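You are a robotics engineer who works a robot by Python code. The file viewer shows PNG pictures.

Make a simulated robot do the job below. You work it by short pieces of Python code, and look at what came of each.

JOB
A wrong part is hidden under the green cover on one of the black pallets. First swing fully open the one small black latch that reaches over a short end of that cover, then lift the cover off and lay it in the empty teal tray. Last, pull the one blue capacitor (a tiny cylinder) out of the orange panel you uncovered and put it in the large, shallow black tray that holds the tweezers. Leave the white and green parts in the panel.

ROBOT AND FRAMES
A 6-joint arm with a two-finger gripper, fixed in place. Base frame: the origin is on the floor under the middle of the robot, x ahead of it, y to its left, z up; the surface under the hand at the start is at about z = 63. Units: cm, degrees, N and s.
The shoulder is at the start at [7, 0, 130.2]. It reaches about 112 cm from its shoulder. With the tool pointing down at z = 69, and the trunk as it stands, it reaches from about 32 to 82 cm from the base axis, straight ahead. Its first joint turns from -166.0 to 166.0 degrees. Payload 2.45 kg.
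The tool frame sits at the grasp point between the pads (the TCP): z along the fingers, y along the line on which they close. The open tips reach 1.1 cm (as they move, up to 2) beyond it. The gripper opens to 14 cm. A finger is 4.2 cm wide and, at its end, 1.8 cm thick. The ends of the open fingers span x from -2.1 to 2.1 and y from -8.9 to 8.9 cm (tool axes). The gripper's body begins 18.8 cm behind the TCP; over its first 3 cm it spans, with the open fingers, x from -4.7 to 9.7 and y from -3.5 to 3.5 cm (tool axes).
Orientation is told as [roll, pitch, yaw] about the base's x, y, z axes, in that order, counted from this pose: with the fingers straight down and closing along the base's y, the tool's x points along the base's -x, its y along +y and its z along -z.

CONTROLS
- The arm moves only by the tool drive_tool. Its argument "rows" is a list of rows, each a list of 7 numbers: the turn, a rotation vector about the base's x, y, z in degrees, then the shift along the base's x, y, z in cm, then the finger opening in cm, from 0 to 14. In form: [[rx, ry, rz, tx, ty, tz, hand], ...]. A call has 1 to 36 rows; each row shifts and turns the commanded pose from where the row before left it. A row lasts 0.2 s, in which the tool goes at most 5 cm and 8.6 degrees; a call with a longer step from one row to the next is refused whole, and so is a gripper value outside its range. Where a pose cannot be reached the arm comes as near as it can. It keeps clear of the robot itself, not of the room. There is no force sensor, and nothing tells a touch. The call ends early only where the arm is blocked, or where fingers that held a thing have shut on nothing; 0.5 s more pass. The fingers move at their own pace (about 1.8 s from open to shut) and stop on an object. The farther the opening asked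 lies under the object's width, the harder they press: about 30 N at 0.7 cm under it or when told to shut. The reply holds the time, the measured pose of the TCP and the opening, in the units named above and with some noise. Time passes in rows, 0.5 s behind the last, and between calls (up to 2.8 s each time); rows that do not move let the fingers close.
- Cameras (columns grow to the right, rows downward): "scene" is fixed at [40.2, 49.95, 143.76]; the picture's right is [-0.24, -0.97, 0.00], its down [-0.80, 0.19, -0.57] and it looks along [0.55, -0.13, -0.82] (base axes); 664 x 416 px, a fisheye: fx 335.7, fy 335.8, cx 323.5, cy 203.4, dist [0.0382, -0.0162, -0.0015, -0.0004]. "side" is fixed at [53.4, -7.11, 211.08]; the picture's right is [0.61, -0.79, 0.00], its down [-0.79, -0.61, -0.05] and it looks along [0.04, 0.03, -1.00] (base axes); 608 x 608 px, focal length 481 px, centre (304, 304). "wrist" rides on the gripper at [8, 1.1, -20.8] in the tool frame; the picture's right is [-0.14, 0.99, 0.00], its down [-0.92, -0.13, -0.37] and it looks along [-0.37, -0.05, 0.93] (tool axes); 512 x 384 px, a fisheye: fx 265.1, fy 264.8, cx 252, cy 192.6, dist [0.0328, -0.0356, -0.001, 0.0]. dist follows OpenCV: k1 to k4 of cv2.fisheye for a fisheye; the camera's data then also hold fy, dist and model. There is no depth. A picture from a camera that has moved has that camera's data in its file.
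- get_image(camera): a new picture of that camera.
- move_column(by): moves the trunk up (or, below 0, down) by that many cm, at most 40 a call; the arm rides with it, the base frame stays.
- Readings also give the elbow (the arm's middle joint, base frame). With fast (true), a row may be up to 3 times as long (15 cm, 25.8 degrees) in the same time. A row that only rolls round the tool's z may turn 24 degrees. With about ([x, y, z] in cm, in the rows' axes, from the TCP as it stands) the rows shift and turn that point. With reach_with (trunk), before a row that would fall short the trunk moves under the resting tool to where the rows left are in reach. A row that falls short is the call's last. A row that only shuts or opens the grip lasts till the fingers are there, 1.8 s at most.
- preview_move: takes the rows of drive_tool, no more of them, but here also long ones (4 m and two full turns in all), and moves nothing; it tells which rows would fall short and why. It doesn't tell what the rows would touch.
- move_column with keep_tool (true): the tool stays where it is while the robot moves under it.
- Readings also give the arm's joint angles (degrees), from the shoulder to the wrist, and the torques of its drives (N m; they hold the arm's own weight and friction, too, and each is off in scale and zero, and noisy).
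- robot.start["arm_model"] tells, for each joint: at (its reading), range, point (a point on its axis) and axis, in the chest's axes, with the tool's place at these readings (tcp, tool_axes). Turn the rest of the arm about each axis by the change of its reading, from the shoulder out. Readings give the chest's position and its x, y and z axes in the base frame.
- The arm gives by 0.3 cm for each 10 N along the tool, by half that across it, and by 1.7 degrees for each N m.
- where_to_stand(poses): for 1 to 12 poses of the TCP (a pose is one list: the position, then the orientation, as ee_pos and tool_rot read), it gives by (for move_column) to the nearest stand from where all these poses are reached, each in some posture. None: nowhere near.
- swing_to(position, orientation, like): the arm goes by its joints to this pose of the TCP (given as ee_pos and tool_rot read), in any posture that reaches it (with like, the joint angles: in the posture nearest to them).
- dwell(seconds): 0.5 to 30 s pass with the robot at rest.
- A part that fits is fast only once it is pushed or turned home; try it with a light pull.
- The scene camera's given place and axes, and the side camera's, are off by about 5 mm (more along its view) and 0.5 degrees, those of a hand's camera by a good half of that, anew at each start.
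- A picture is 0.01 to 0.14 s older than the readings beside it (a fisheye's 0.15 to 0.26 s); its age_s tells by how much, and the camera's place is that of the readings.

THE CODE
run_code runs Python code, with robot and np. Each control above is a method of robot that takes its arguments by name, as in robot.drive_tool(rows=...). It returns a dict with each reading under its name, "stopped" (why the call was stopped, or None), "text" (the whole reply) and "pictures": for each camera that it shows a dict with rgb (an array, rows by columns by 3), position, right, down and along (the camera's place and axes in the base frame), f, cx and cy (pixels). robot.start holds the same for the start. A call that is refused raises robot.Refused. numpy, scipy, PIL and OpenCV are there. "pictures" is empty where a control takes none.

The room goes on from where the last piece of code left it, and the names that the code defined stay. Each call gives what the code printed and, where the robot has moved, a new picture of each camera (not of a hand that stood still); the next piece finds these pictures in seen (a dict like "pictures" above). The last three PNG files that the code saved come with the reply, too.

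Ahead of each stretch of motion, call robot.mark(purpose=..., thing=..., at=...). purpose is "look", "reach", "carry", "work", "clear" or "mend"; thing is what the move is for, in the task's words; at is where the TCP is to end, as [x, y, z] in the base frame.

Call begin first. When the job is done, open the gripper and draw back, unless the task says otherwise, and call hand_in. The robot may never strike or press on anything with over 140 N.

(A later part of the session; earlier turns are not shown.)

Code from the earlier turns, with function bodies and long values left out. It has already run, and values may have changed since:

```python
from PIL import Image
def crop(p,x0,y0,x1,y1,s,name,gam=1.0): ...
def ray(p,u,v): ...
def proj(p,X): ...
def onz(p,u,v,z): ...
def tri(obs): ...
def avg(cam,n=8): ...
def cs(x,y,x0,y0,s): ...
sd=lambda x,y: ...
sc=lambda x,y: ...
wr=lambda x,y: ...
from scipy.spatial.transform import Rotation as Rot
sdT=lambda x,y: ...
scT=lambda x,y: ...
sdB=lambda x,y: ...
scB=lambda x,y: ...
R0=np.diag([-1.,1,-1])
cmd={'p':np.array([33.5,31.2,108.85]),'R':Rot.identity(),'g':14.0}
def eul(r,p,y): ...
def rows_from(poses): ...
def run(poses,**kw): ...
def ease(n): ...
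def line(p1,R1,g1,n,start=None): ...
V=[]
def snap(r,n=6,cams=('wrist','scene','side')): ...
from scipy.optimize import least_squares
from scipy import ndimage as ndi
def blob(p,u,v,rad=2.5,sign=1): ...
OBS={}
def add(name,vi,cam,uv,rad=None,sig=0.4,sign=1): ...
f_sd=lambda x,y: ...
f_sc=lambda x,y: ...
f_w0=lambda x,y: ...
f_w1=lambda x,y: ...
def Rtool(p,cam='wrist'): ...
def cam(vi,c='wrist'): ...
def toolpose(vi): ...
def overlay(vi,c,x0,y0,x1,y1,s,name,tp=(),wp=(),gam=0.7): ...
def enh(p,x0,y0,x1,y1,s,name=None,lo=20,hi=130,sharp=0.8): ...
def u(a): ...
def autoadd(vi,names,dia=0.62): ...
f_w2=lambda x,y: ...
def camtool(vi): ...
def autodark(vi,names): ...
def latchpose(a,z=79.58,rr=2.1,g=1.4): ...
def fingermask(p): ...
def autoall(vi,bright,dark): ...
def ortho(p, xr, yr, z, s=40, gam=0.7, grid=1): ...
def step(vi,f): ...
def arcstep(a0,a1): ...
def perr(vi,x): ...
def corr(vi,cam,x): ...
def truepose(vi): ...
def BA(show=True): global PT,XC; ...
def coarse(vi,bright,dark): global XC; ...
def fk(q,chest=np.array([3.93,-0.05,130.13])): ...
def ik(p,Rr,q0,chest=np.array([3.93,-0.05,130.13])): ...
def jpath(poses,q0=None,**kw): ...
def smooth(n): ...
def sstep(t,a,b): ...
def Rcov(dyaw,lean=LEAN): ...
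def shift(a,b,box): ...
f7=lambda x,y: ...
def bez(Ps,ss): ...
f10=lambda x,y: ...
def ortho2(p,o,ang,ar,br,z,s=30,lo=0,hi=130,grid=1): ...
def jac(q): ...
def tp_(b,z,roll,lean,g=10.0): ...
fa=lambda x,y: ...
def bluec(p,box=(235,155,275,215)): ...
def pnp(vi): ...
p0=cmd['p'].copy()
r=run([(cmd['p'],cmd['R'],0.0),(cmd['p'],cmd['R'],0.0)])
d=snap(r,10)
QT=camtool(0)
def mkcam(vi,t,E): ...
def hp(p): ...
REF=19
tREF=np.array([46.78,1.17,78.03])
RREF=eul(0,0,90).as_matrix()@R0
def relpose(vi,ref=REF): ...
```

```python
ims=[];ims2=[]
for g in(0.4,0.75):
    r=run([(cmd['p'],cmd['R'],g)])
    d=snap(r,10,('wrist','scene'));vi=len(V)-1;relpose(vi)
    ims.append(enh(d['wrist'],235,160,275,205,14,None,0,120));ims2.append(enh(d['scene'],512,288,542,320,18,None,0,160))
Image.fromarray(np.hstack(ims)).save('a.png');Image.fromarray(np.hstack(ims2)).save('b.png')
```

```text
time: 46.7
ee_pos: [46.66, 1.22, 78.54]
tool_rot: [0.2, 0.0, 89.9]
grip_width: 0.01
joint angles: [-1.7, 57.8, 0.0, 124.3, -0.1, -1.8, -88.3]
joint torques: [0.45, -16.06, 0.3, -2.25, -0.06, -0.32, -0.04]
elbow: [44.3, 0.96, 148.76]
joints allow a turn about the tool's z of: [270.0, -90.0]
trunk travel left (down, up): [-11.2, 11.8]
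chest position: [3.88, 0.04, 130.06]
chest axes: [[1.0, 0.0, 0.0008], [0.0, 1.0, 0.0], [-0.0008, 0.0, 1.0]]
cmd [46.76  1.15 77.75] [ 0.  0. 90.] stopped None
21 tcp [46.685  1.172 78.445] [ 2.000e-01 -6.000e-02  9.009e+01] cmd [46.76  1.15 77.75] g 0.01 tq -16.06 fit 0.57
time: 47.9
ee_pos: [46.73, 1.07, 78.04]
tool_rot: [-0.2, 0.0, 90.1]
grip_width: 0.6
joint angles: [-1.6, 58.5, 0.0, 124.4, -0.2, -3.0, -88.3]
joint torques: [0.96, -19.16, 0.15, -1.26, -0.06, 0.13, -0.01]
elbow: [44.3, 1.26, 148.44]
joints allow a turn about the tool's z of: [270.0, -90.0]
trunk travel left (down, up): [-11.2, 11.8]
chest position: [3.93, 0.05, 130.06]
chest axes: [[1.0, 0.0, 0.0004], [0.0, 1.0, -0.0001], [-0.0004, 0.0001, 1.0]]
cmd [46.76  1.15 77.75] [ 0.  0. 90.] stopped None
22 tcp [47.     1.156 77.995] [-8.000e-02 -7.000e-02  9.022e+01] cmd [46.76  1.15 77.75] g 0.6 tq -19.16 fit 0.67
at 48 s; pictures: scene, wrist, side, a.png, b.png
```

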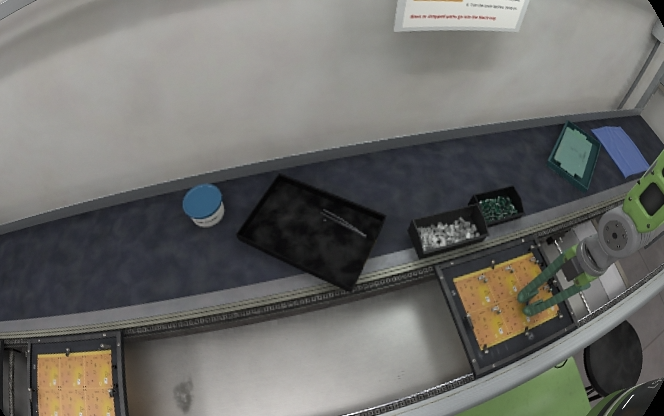

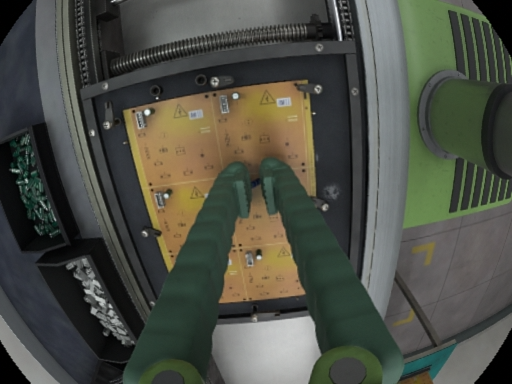

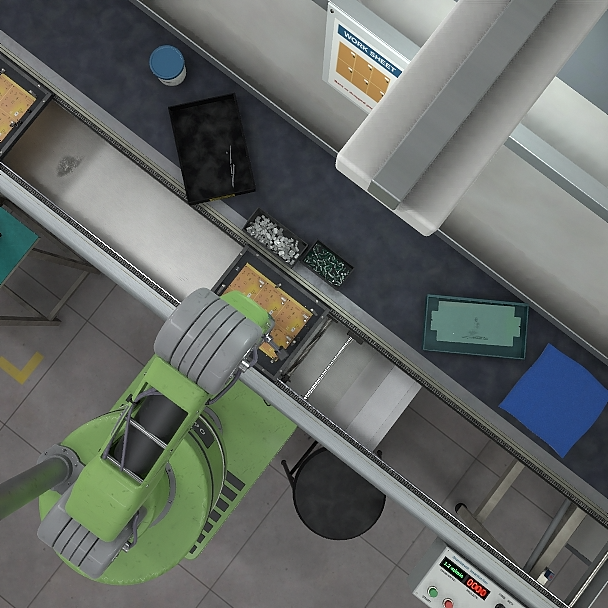

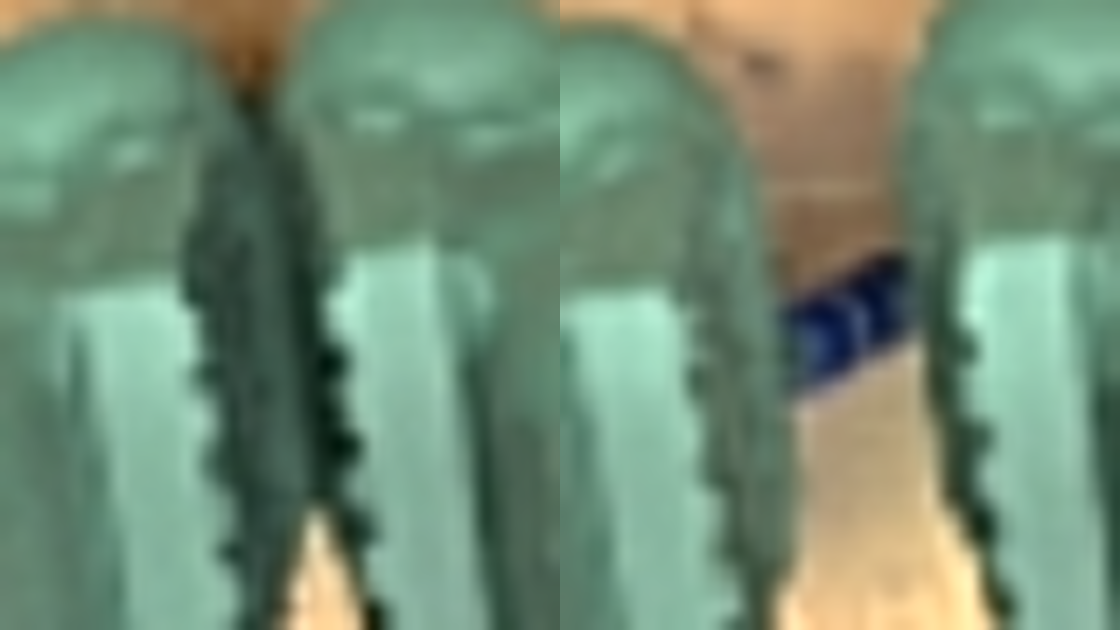

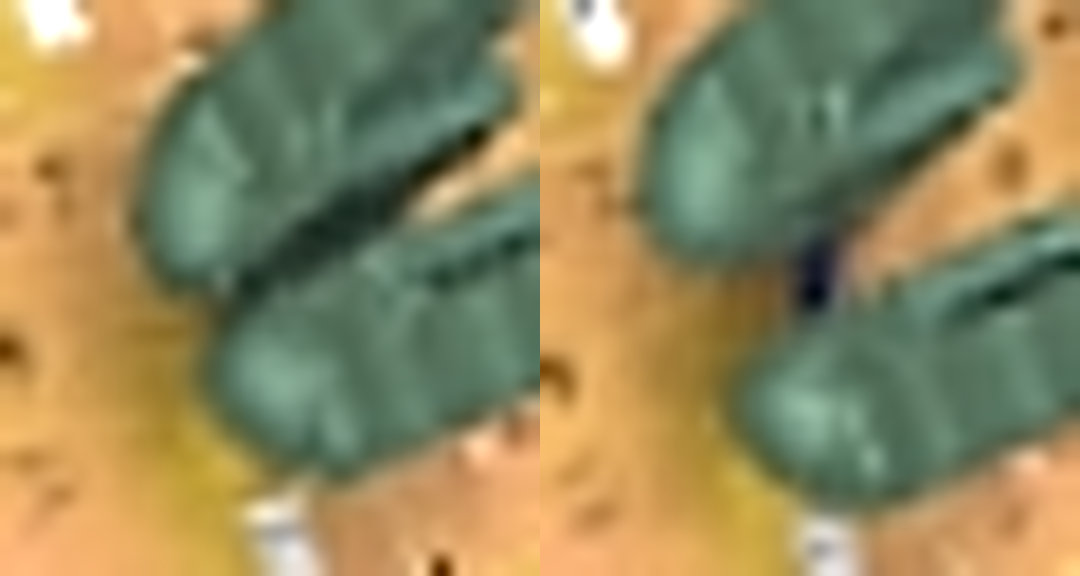

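```python
old22=dict(V[22])
V[22]['wrist']=avg('wrist',24);V[22]['scene']=avg('scene',24);V[22]['side']=avg('side',8)
q22=relpose(22)
Image.fromarray(np.hstack([enh(p,238,165,273,200,16,None,0,90,0.5) for p in(old22['wrist'],V[22]['wrist'])])).save('a.png')
Image.fromarray(np.hstack([enh(p,517,293,537,313,20,None,0,130,0.5) for p in(V[19]['scene'],old22['scene'],V[22]['scene'])])).save('b.png')
Image.fromarray(np.hstack([enh(p,215,150,295,235,7,None,0,170,0.5) for p in(V[19]['wrist'],V[22]['wrist'])])).save('c.png')
q19=mkcam(19,tREF,RREF)
for vi,q in((19,q19),(22,q22)):
    a=bluec(V[vi]['wrist']);im=V[vi]['scene']['rgbf'][295:312,520:535];w=np.clip(im[...,2]-im[...,1]+8,0,None);ys,xs=np.mgrid[295:312,520:535];b=((w*xs).sum()/w.sum(),(w*ys).sum()/w.sum())
    print(vi,np.round(a,2),np.round(b,2),tri([(q,*a),(cam(0,'scene'),*b)]))
```

```text
22 tcp [46.99   1.154 77.989] [-0.16 -0.11 90.27] cmd [46.76  1.15 77.75] g 0.6 tq -19.16 fit 0.66
19 [255.65 180.46] [526.82 304.2 ] (array([46.62136385,  1.18101813, 76.38728565]), [0.0, 0.0])
22 [254.85 182.89] [527.   302.63] (array([46.91360344,  1.23699757, 76.77697238]), [0.01, 0.01])
at 48 s; pictures: a.png, b.png, c.png
```

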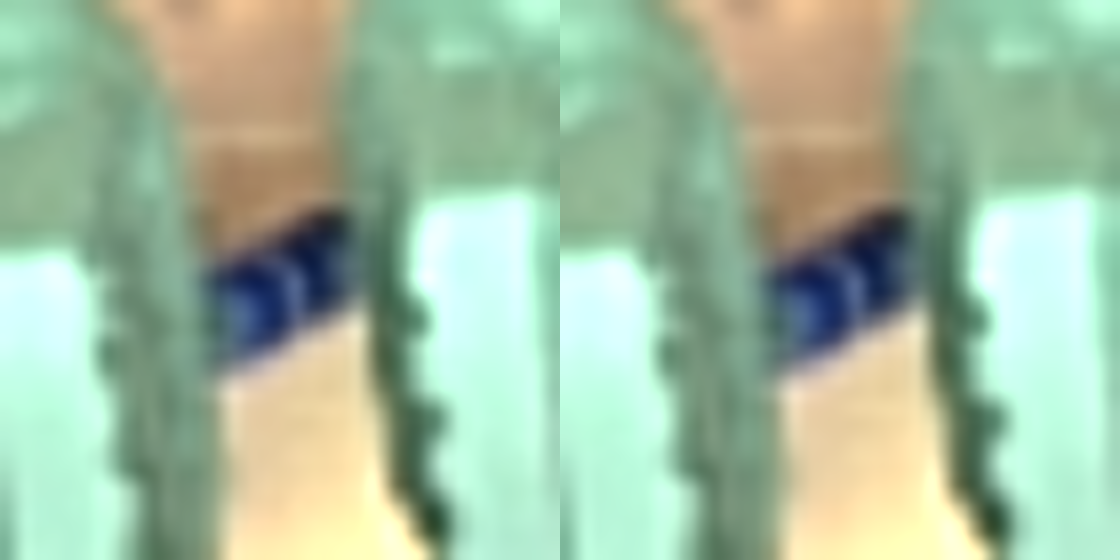

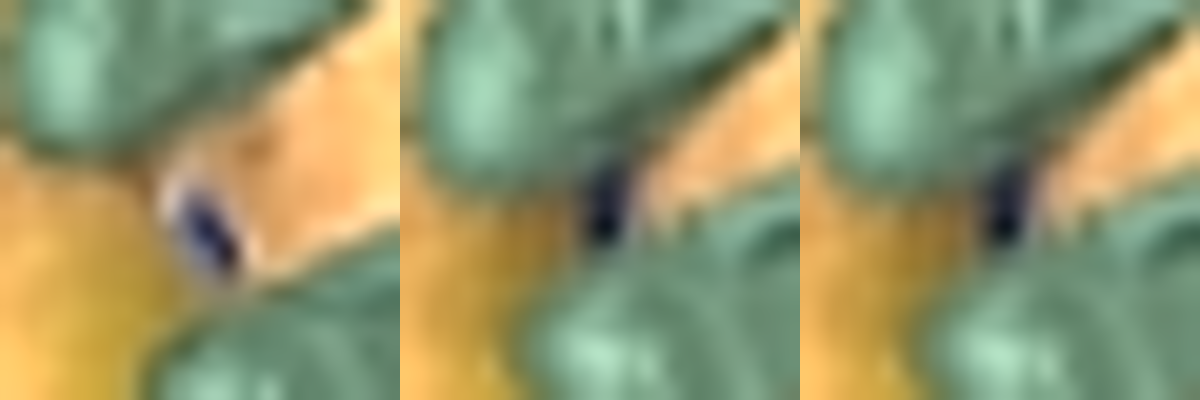

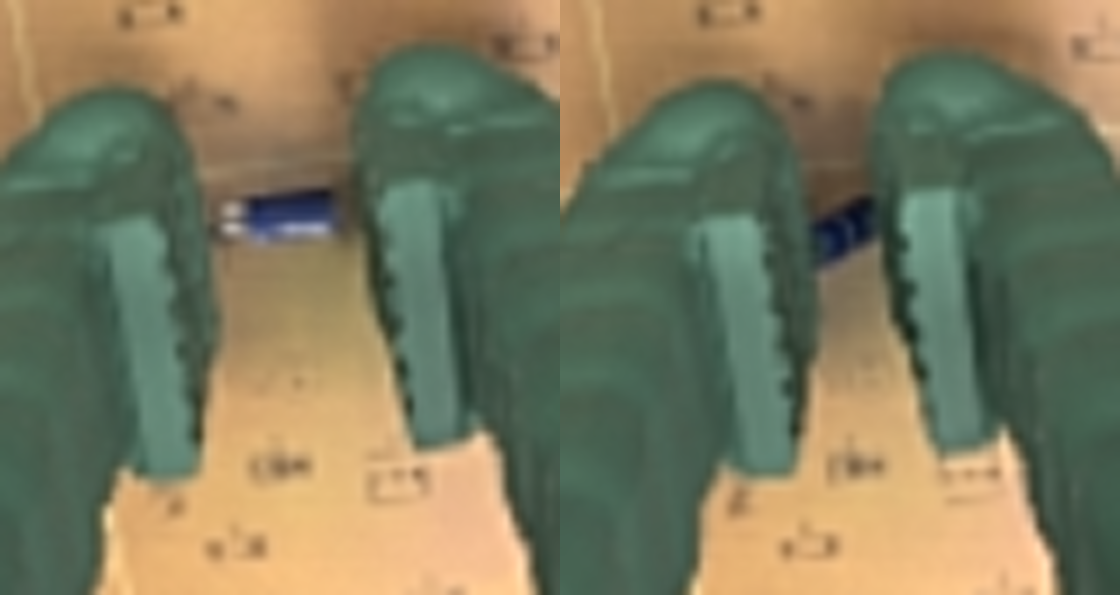

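```python
r=run([(cmd['p'],cmd['R'],0.0),(cmd['p'],cmd['R'],0.0)])
d=snap(r,16,('wrist','scene'));vi=len(V)-1;q=relpose(vi)
enh(d['wrist'],232,160,278,205,18,'a.png',0,90,0.5);enh(d['scene'],512,288,542,320,24,'b.png',0,140,0.5)
```

```text
time: 53.2
ee_pos: [46.72, 1.06, 78.02]
tool_rot: [0.1, 0.0, 90.1]
grip_width: 0.6
joint angles: [-1.6, 58.5, 0.0, 124.2, -0.1, -2.7, -88.4]
joint torques: [0.62, -20.72, 0.35, -2.12, -0.04, -0.17, -0.08]
elbow: [44.3, 1.26, 148.44]
joints allow a turn about the tool's z of: [270.0, -90.0]
trunk travel left (down, up): [-11.2, 11.8]
chest position: [3.94, 0.09, 130.13]
chest axes: [[1.0, 0.0, 0.0003], [0.0, 1.0, 0.0], [-0.0003, 0.0, 1.0]]
cmd [46.76  1.15 77.75] [ 0.  0. 90.] stopped None
23 tcp [46.827  1.151 77.968] [-2.100e-01 -7.000e-02  9.023e+01] cmd [46.76  1.15 77.75] g 0.6 tq -20.72 fit 0.74
at 53 s; pictures: scene, wrist, side, a.png, b.png
```

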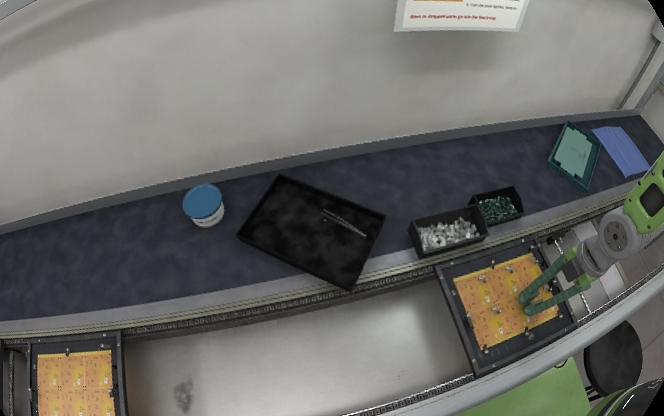

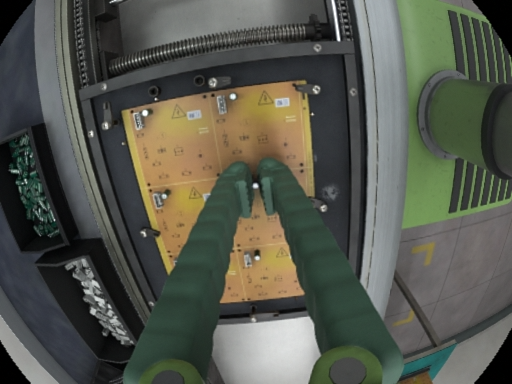

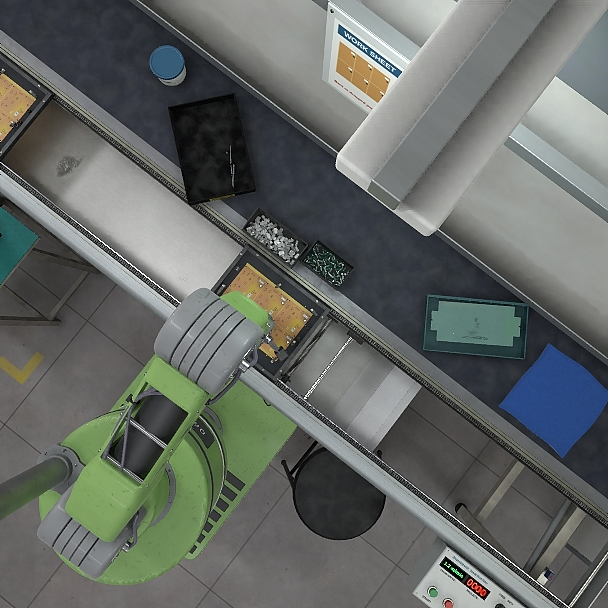

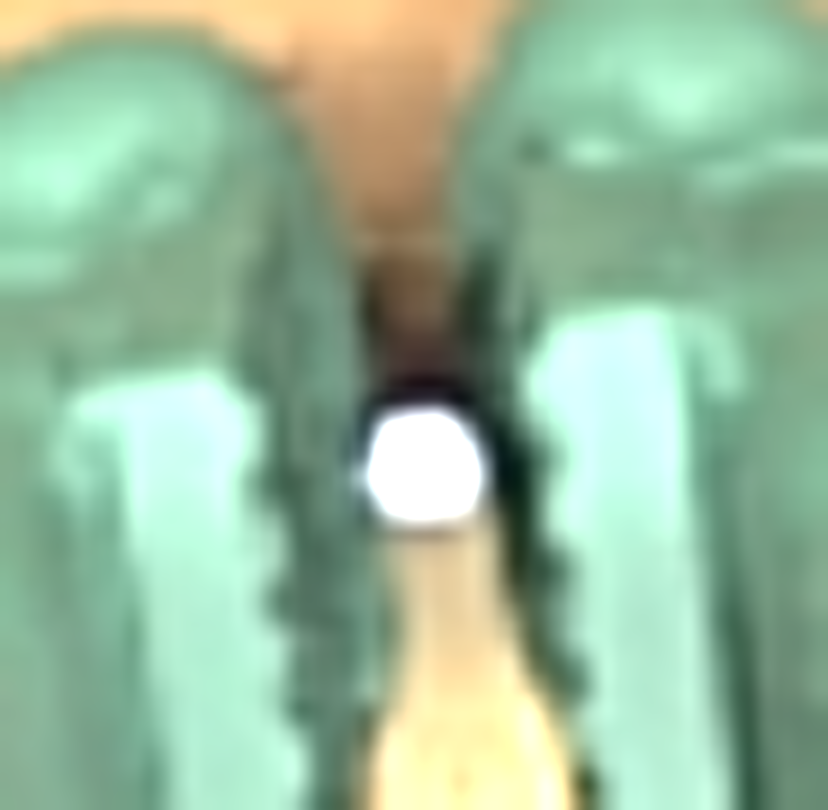

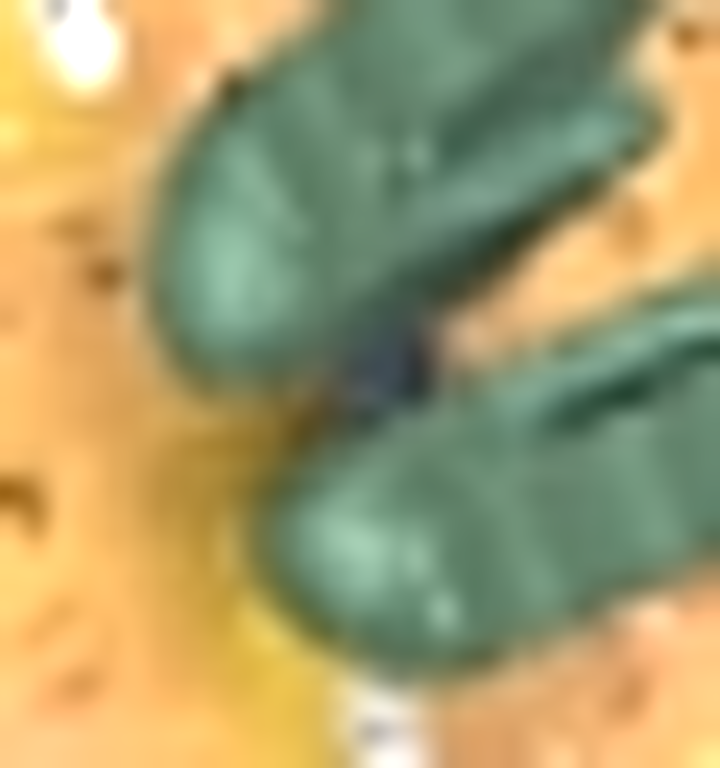

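```python
p0=cmd['p'].copy()
robot.mark(purpose='work',thing='blue capacitor',at=[float(p0[0]),float(p0[1]),81.0])
r=run([(p0+[0,0,z],cmd['R'],0.0) for z in(0.15,0.35,0.6,0.9,1.3,1.8,2.4,2.9,3.2,3.3)])
d=snap(r,16,('wrist','scene'));vi=len(V)-1
Image.fromarray(np.hstack([enh(V[k]['wrist'],235,155,275,205,14,None,0,220,0.5) for k in(23,24)])).save('a.png')
Image.fromarray(np.hstack([enh(V[k]['scene'],515,285,550,320,16,None,0,160,0.5) for k in(23,24)])).save('b.png')
```

```text
time: 55.5
ee_pos: [46.64, 1.15, 81.04]
tool_rot: [0.1, 0.0, 90.1]
grip_width: 0.6
joint angles: [-1.6, 53.8, 0.0, 126.6, -0.4, -0.4, -88.0]
joint torques: [0.51, -22.08, 0.12, -2.82, -0.14, 0.01, -0.03]
elbow: [42.89, 0.86, 151.38]
joints allow a turn about the tool's z of: [360.0, -240.0]
trunk travel left (down, up): [-11.2, 11.8]
chest position: [3.96, 0.09, 130.12]
chest axes: [[1.0, 0.0, 0.0], [0.0, 1.0, 0.0], [0.0, 0.0, 1.0]]
cmd [46.76  1.15 81.05] [ 0.  0. 90.] stopped None
at 56 s; pictures: scene, wrist, side, a.png, b.png
```

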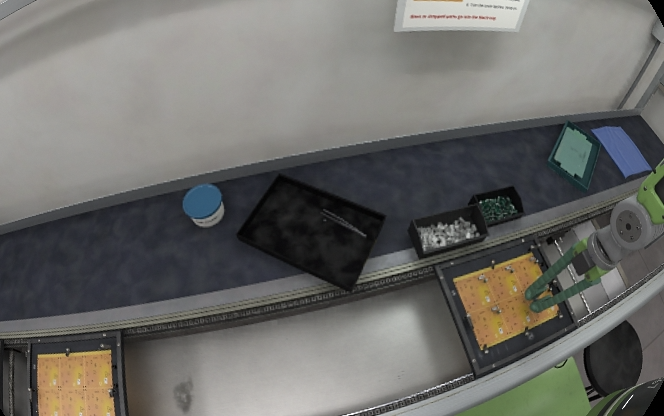

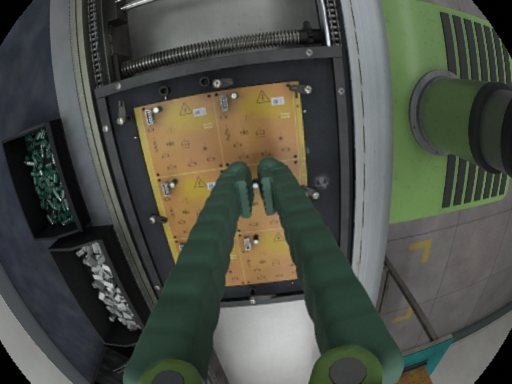

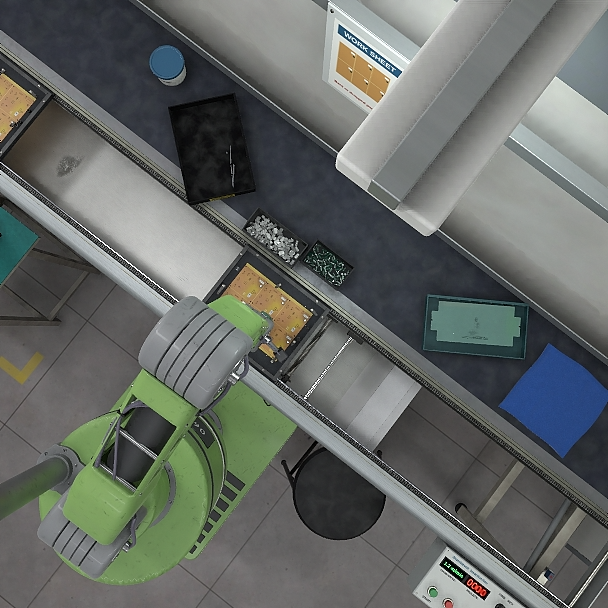

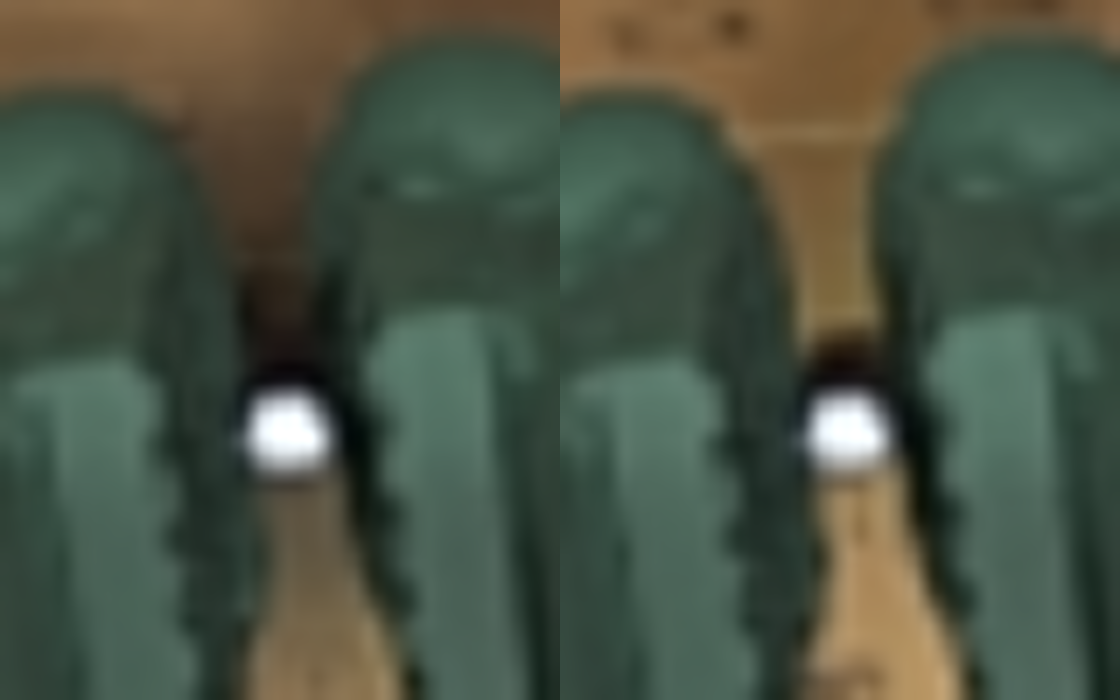

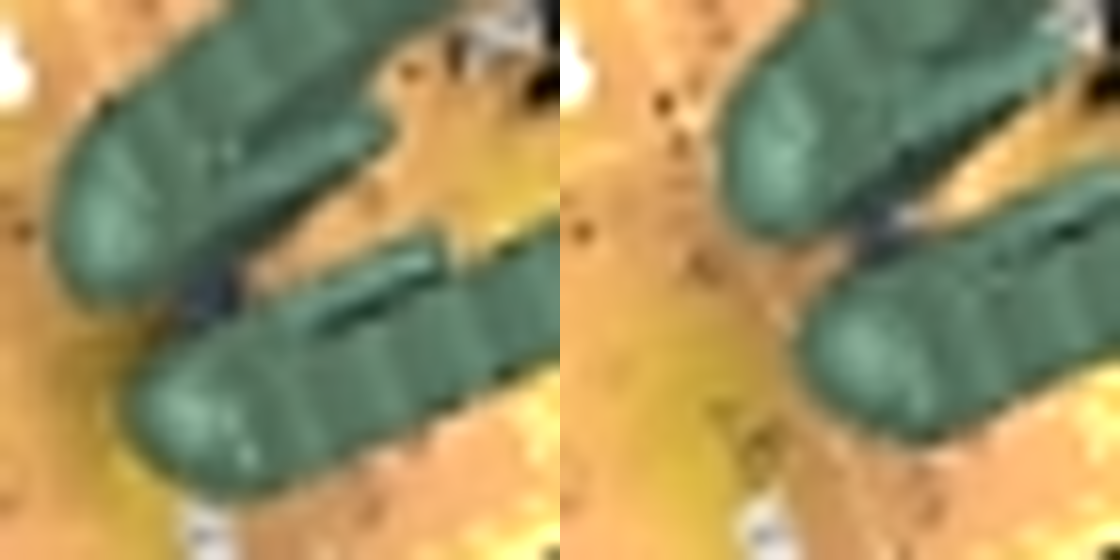

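```python
print([ (k,PT[k].round(2)) for k in('b1','b2','b3','bdot')],onz(cam(0,'side'),*cs(562,455,150,80,7),77.2).round(1),onz(cam(0,'side'),*cs(583,750,150,80,7),77.2).round(1))
D=np.array([71.0,40.6,79.25]);robot.mark(purpose='carry',thing='blue capacitor',at=[float(v) for v in D])
n=24;ss=smooth(n)
Q=bez([cmd['p'],cmd['p']+[0,1,9],[55,24,91],D+[0,0,13],D+[0,0,5],D],ss)
Ra=cmd['R'];Rb=Rot.from_rotvec(-4*u(122),degrees=True)*eul(0,0,122);print('tool z',Rb.apply([0,0,-1]).round(3));rv=(Rb*Ra.inv()).as_rotvec()
path=[(q,Rot.from_rotvec(rv*min(1,s/0.9))*Ra,0.0) for q,s in zip(Q,ss)]
print(Q.round(1).tolist())
pv_=robot.preview_move(rows=rows_from(path))['text'];print(pv_);assert pv_.startswith('every') and Rb.apply([0,0,-1])[0]>0
r=run(path)
d=snap(r,10);vi=len(V)-1
enh(d['wrist'],60,20,460,340,2.5,'a.png',0,110,0.3)
enh(d['scene'],270,195,390,300,8,'b.png',0,110,0.3)
```

```text
[('b1', array([78.8 , 60.3 , 79.18])), ('b2', array([93.54, 48.16, 79.18])), ('b3', array([75.77, 26.74, 79.19])), ('bdot', array([79.27, 40.2 , 76.89]))] [81.5 40.7 77.2] [72.6 32.5 77.2]
tool z [ 0.059  0.037 -0.998]
[[46.8, 1.2, 81.3], [46.8, 1.4, 82.1], [47.0, 2.0, 83.2], [47.4, 3.1, 84.5], [48.1, 4.7, 85.6], [49.0, 6.7, 86.7], [50.1, 9.0, 87.5], [51.4, 11.5, 88.2], [52.8, 14.2, 88.8], [54.4, 17.1, 89.2], [56.2, 20.0, 89.5], [58.0, 22.9, 89.7], [59.8, 25.7, 89.7], [61.7, 28.5, 89.5], [63.6, 31.2, 89.1], [65.4, 33.7, 88.5], [67.1, 35.9, 87.7], [68.6, 37.8, 86.5], [69.8, 39.3, 85.0], [70.6, 40.1, 83.2], [70.9, 40.5, 81.6], [71.0, 40.6, 80.3], [71.0, 40.6, 79.5], [71.0, 40.6, 79.2]]
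every row is in reach
time: 60.6
ee_pos: [70.95, 40.67, 79.17]
tool_rot: [-3.9, -0.2, 122.0]
grip_width: 0.6
joint angles: [-32.3, 80.7, 0.0, 49.6, 0.2, 45.8, -89.8]
joint torques: [-0.13, -33.68, 0.24, -10.91, -0.15, -0.22, -0.05]
elbow: [41.95, 22.49, 132.76]
joints allow a turn about the tool's z of: [260.0, -80.0]
trunk travel left (down, up): [-11.2, 11.8]
chest position: [3.98, 0.09, 130.12]
chest axes: [[1.0, 0.0, 0.0], [0.0, 1.0, 0.0], [0.0, 0.0, 1.0]]
cmd [71.   40.6  79.25] [ -4.   0. 122.] stopped None
at 61 s; pictures: scene, wrist, side, a.png, b.png
```

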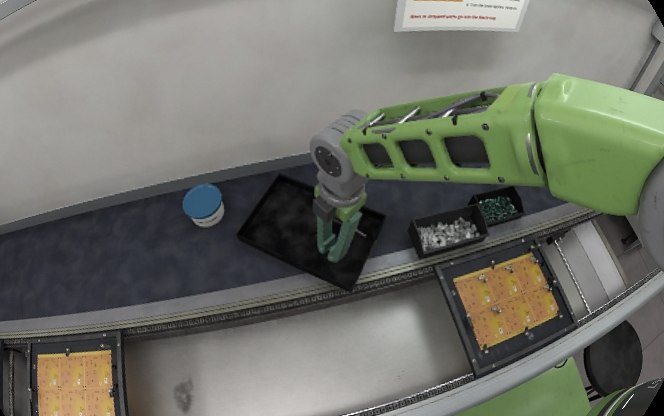

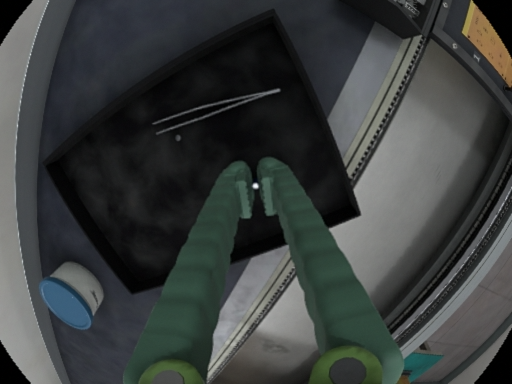

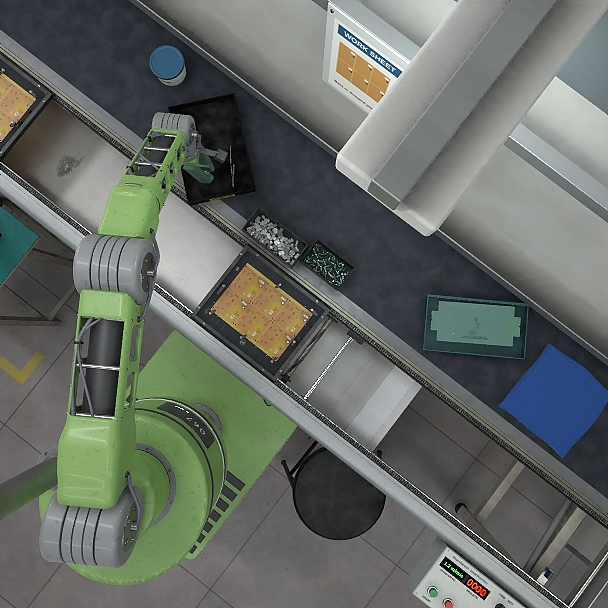

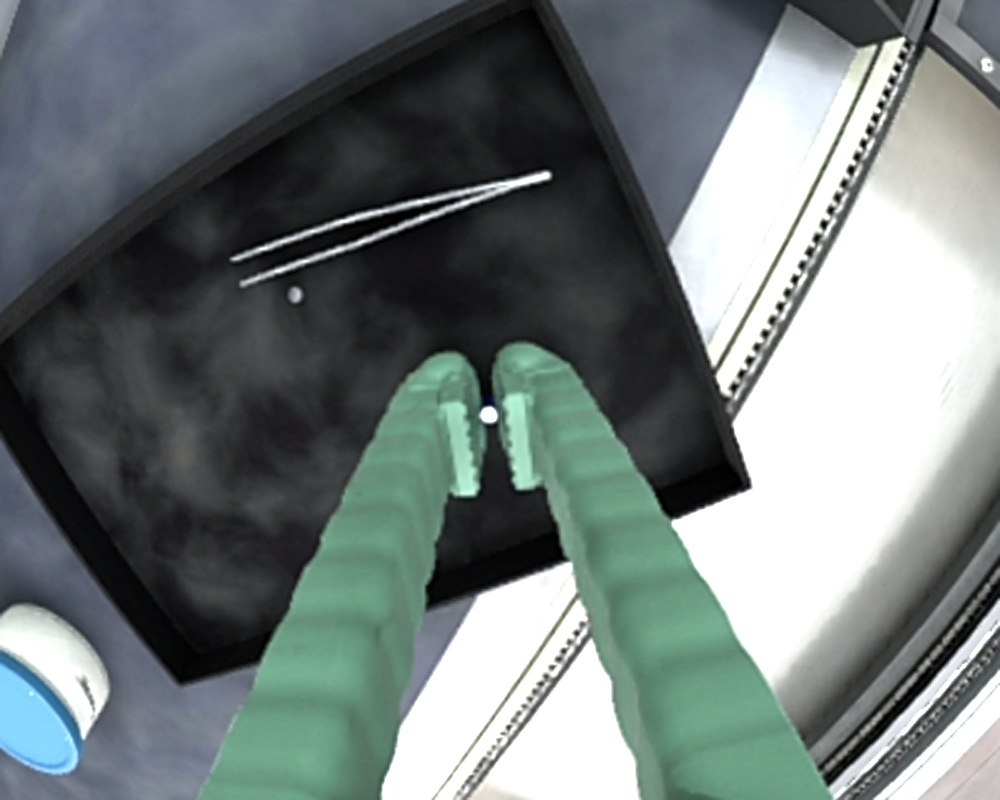

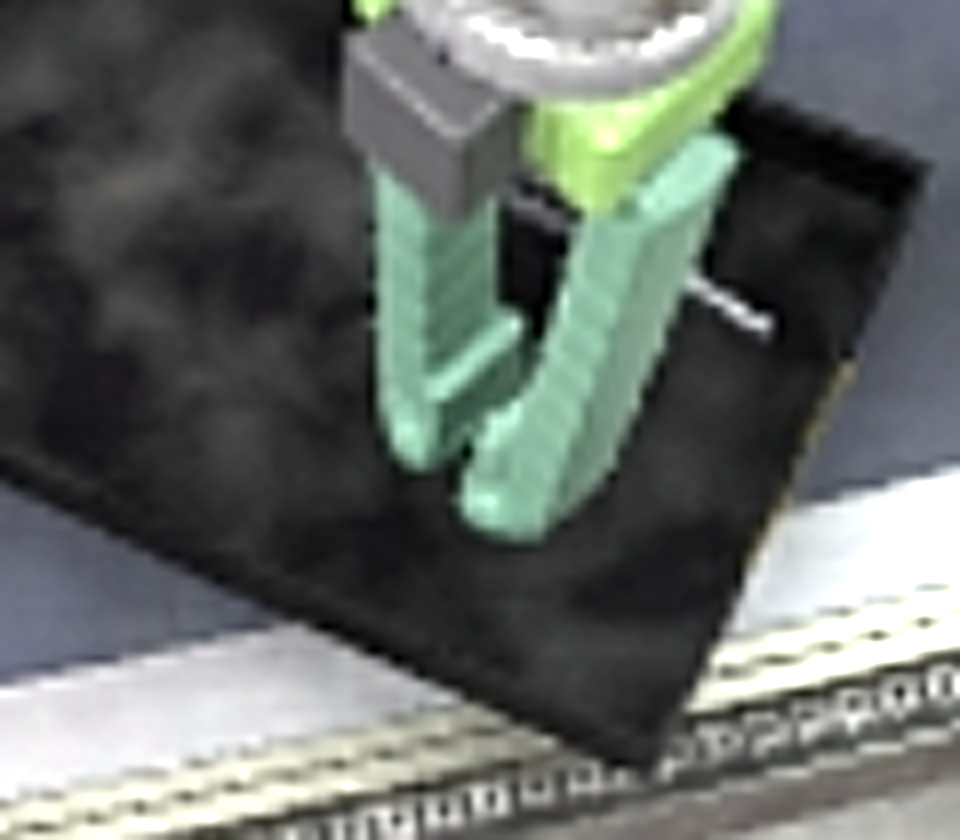

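```python
vi=len(V)-1;uv=blob(V[vi]['wrist'],178,138,4)
X,e=tri([(cam(vi),*uv)]+[(cam(k[1],k[2]),*OBS[k][0]) for k in OBS if k[0]=='bdot']);print(X,e)
dz=float(np.clip(79.17-(X[2]+2.12),0,0.4));print(dz)
p1=cmd['p']-[0,0,dz]
robot.mark(purpose='clear',thing='blue capacitor',at=[62.0,35.0,97.0])
r=run([(p1,cmd['R'],0.0),(p1,cmd['R'],0.0),(p1,cmd['R'],3.0)])
d=snap(r,10);vi=len(V)-1
enh(d['wrist'],200,135,310,235,8,'a.png',0,90,0.3)
```

```text
[79.17498791 40.1691126  76.97023612] [0.18, 0.08, 0.15, 0.03, 0.01]
0.07976388310889604
time: 61.9
ee_pos: [71.17, 40.65, 79.13]
tool_rot: [-4.0, -0.2, 122.1]
grip_width: 3.02
joint angles: [-32.3, 80.8, 0.0, 49.4, 0.2, 45.8, -89.9]
joint torques: [-0.07, -32.69, 0.15, -10.17, -0.08, -0.25, -0.03]
elbow: [42.36, 22.33, 133.02]
joints allow a turn about the tool's z of: [260.0, -80.0]
trunk travel left (down, up): [-11.2, 11.8]
chest position: [3.97, 0.09, 130.12]
chest axes: [[1.0, 0.0, 0.0], [0.0, 1.0, 0.0], [0.0, 0.0, 1.0]]
cmd [71.   40.6  79.17] [ -4.   0. 122.] stopped None
at 62 s; pictures: scene, wrist, side, a.png
```

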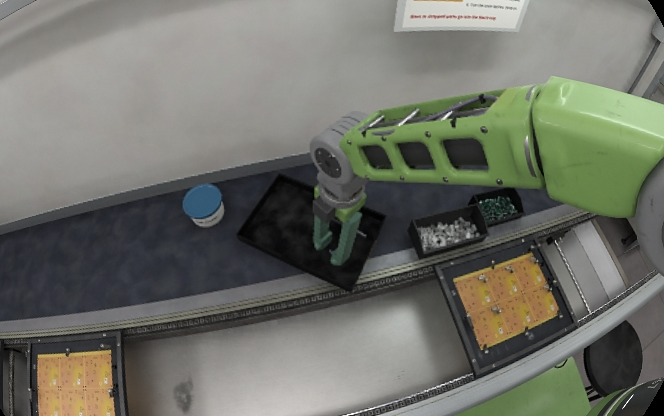

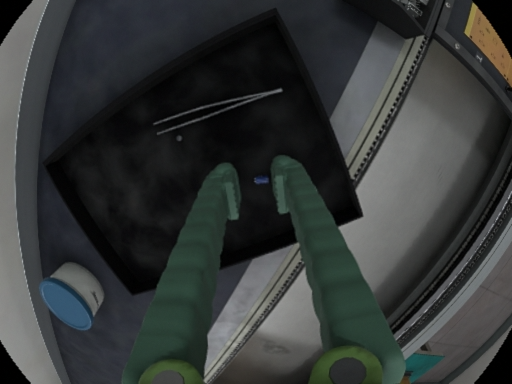

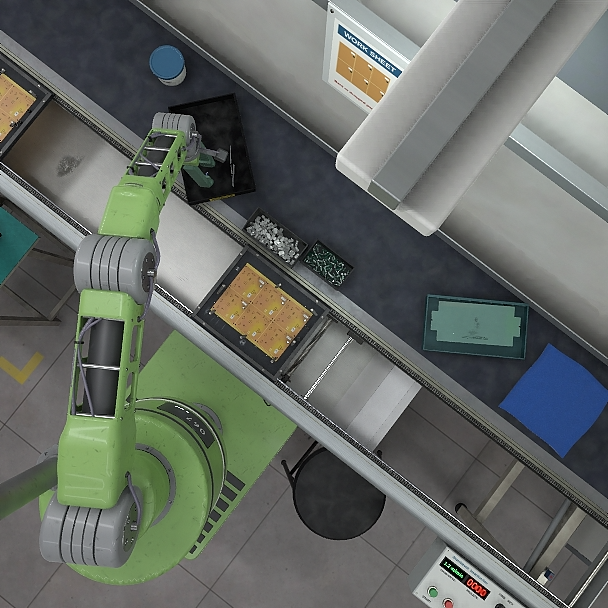

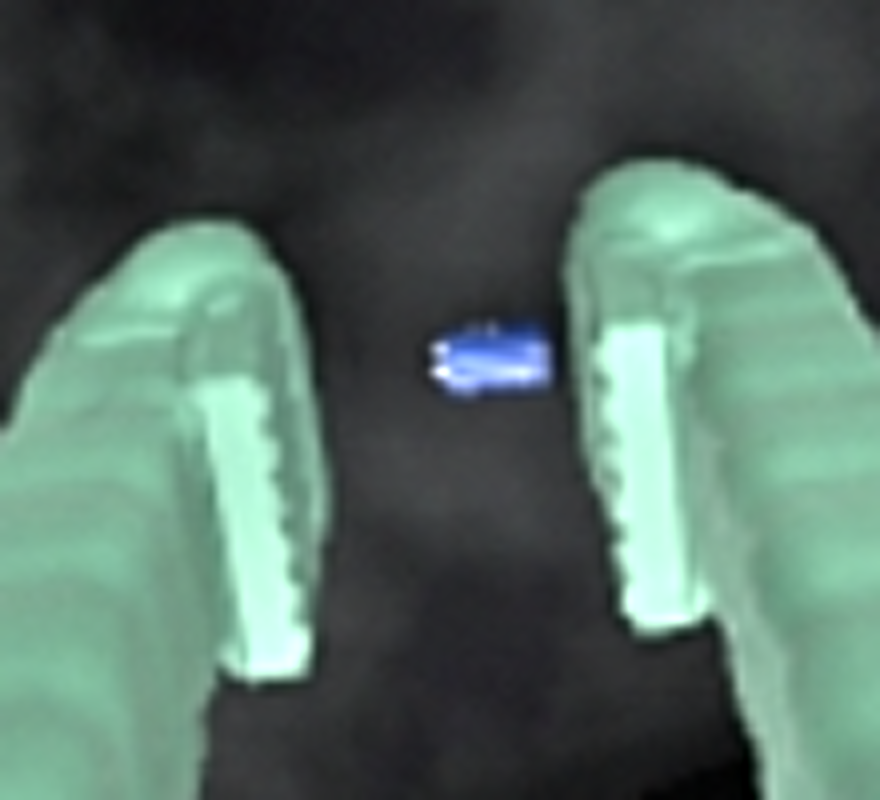

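```python
p0=cmd['p'].copy();n=12;ss=smooth(n)
Q=bez([p0,p0+[0,0,8],p0+[-1,-.6,14],[62,35,97]],ss)
r=run([(q,cmd['R'],3.0+11*sstep((i+1)/n,0.3,0.95)) for i,q in enumerate(Q)])
d=snap(r,10);vi=len(V)-1
Image.fromarray(np.hstack([enh(V[k]['side'],195,240,335,385,5,None,0,220,0.3) for k in(10,vi)])).save('a.png')
Image.fromarray(np.hstack([enh(V[k]['scene'],440,240,580,370,5,None,0,200,0.3) for k in(10,vi)])).save('b.png')
Image.fromarray(np.hstack([enh(d['scene'],230,170,395,295,5,None,0,110,0.3),enh(d['side'],415,265,545,390,5,None,0,160,0.3)])).save('c.png')
```

```text
time: 64.8
ee_pos: [61.91, 35.05, 96.75]
tool_rot: [-4.0, 0.0, 122.0]
grip_width: 13.96
joint angles: [-32.5, 49.0, 0.0, 88.6, -0.1, 38.4, -89.5]
joint torques: [0.17, -27.84, 0.47, -9.84, -0.01, -0.13, -0.06]
elbow: [35.76, 18.25, 154.56]
joints allow a turn about the tool's z of: [260.0, -80.0]
trunk travel left (down, up): [-11.2, 11.8]
chest position: [3.98, 0.09, 130.12]
chest axes: [[1.0, 0.0, -0.0001], [0.0, 1.0, 0.0], [0.0001, 0.0, 1.0]]
cmd [62. 35. 97.] [ -4.   0. 122.] stopped None
at 65 s; pictures: scene, wrist, side, a.png, b.png, c.png
```

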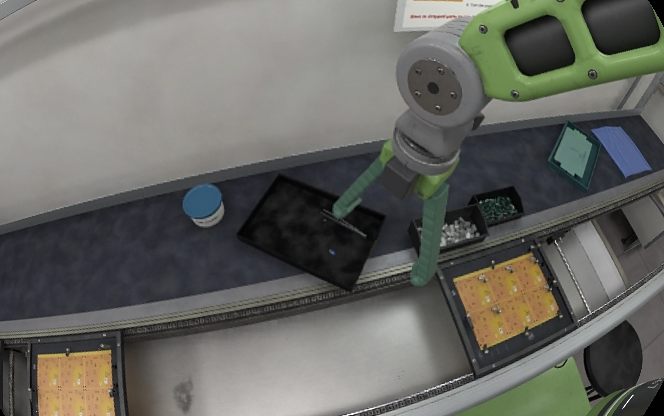

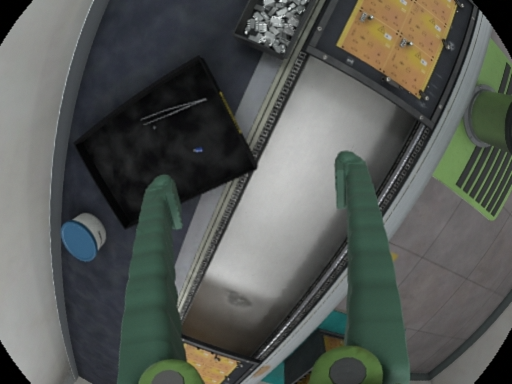

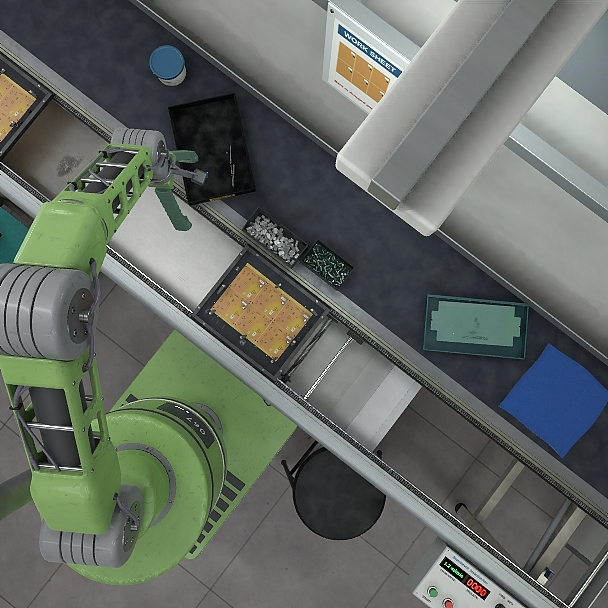

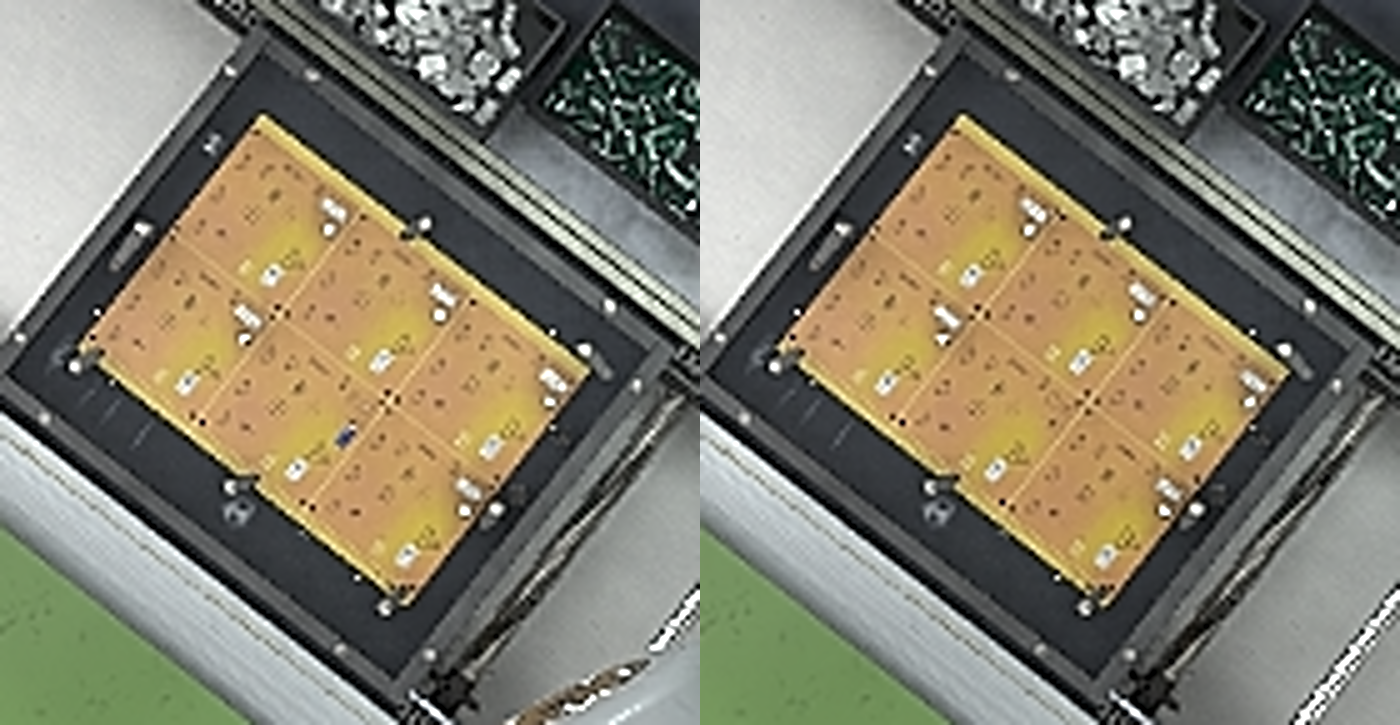

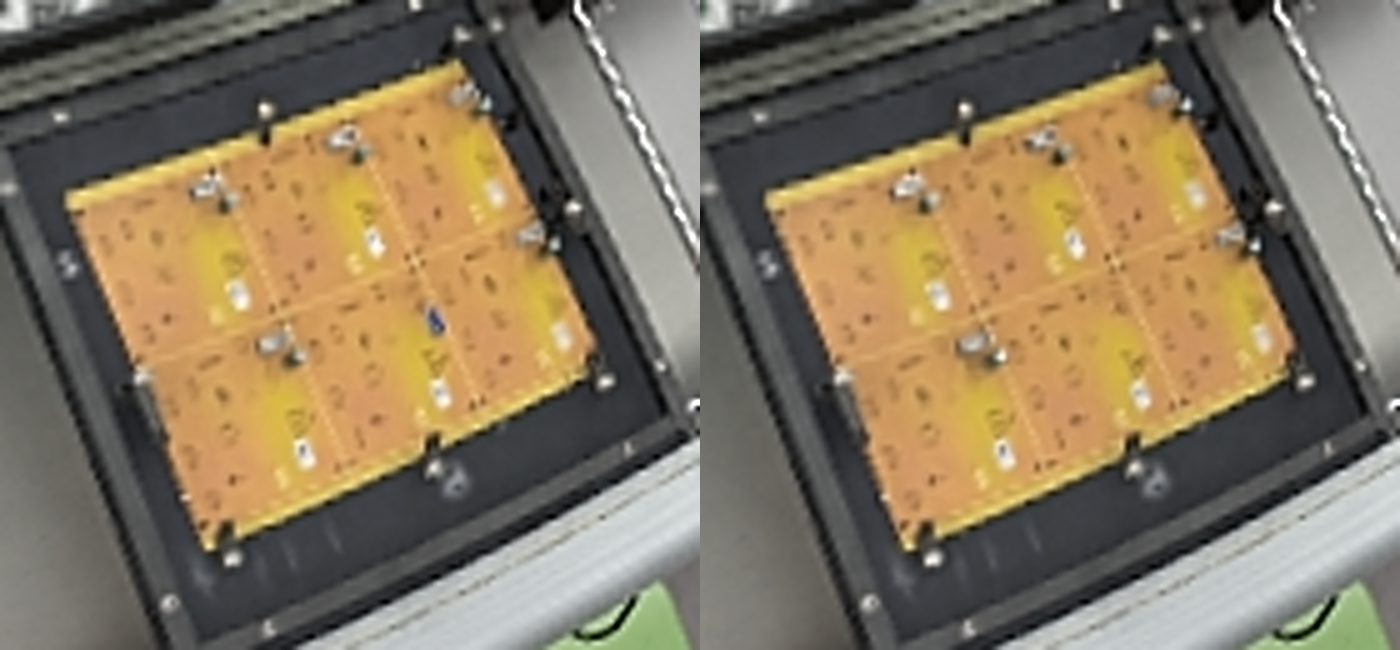

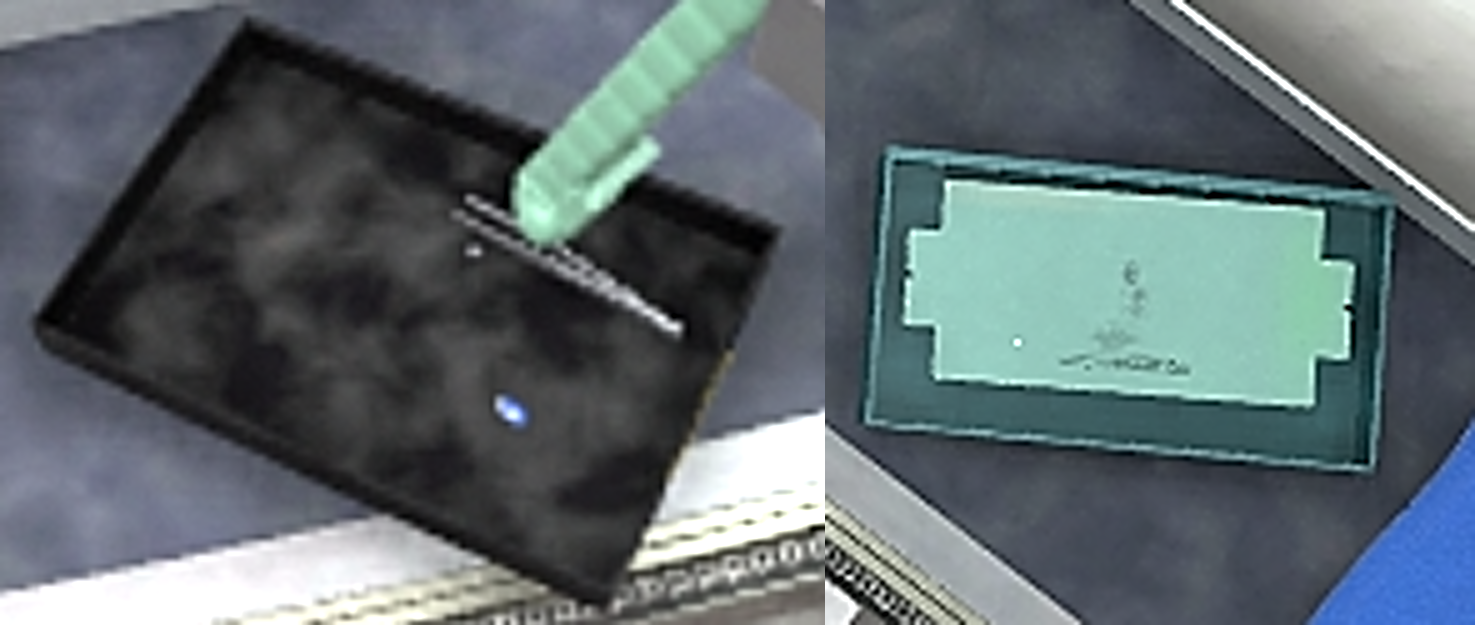

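Request:
hand_in()

```text
Handed in.
```

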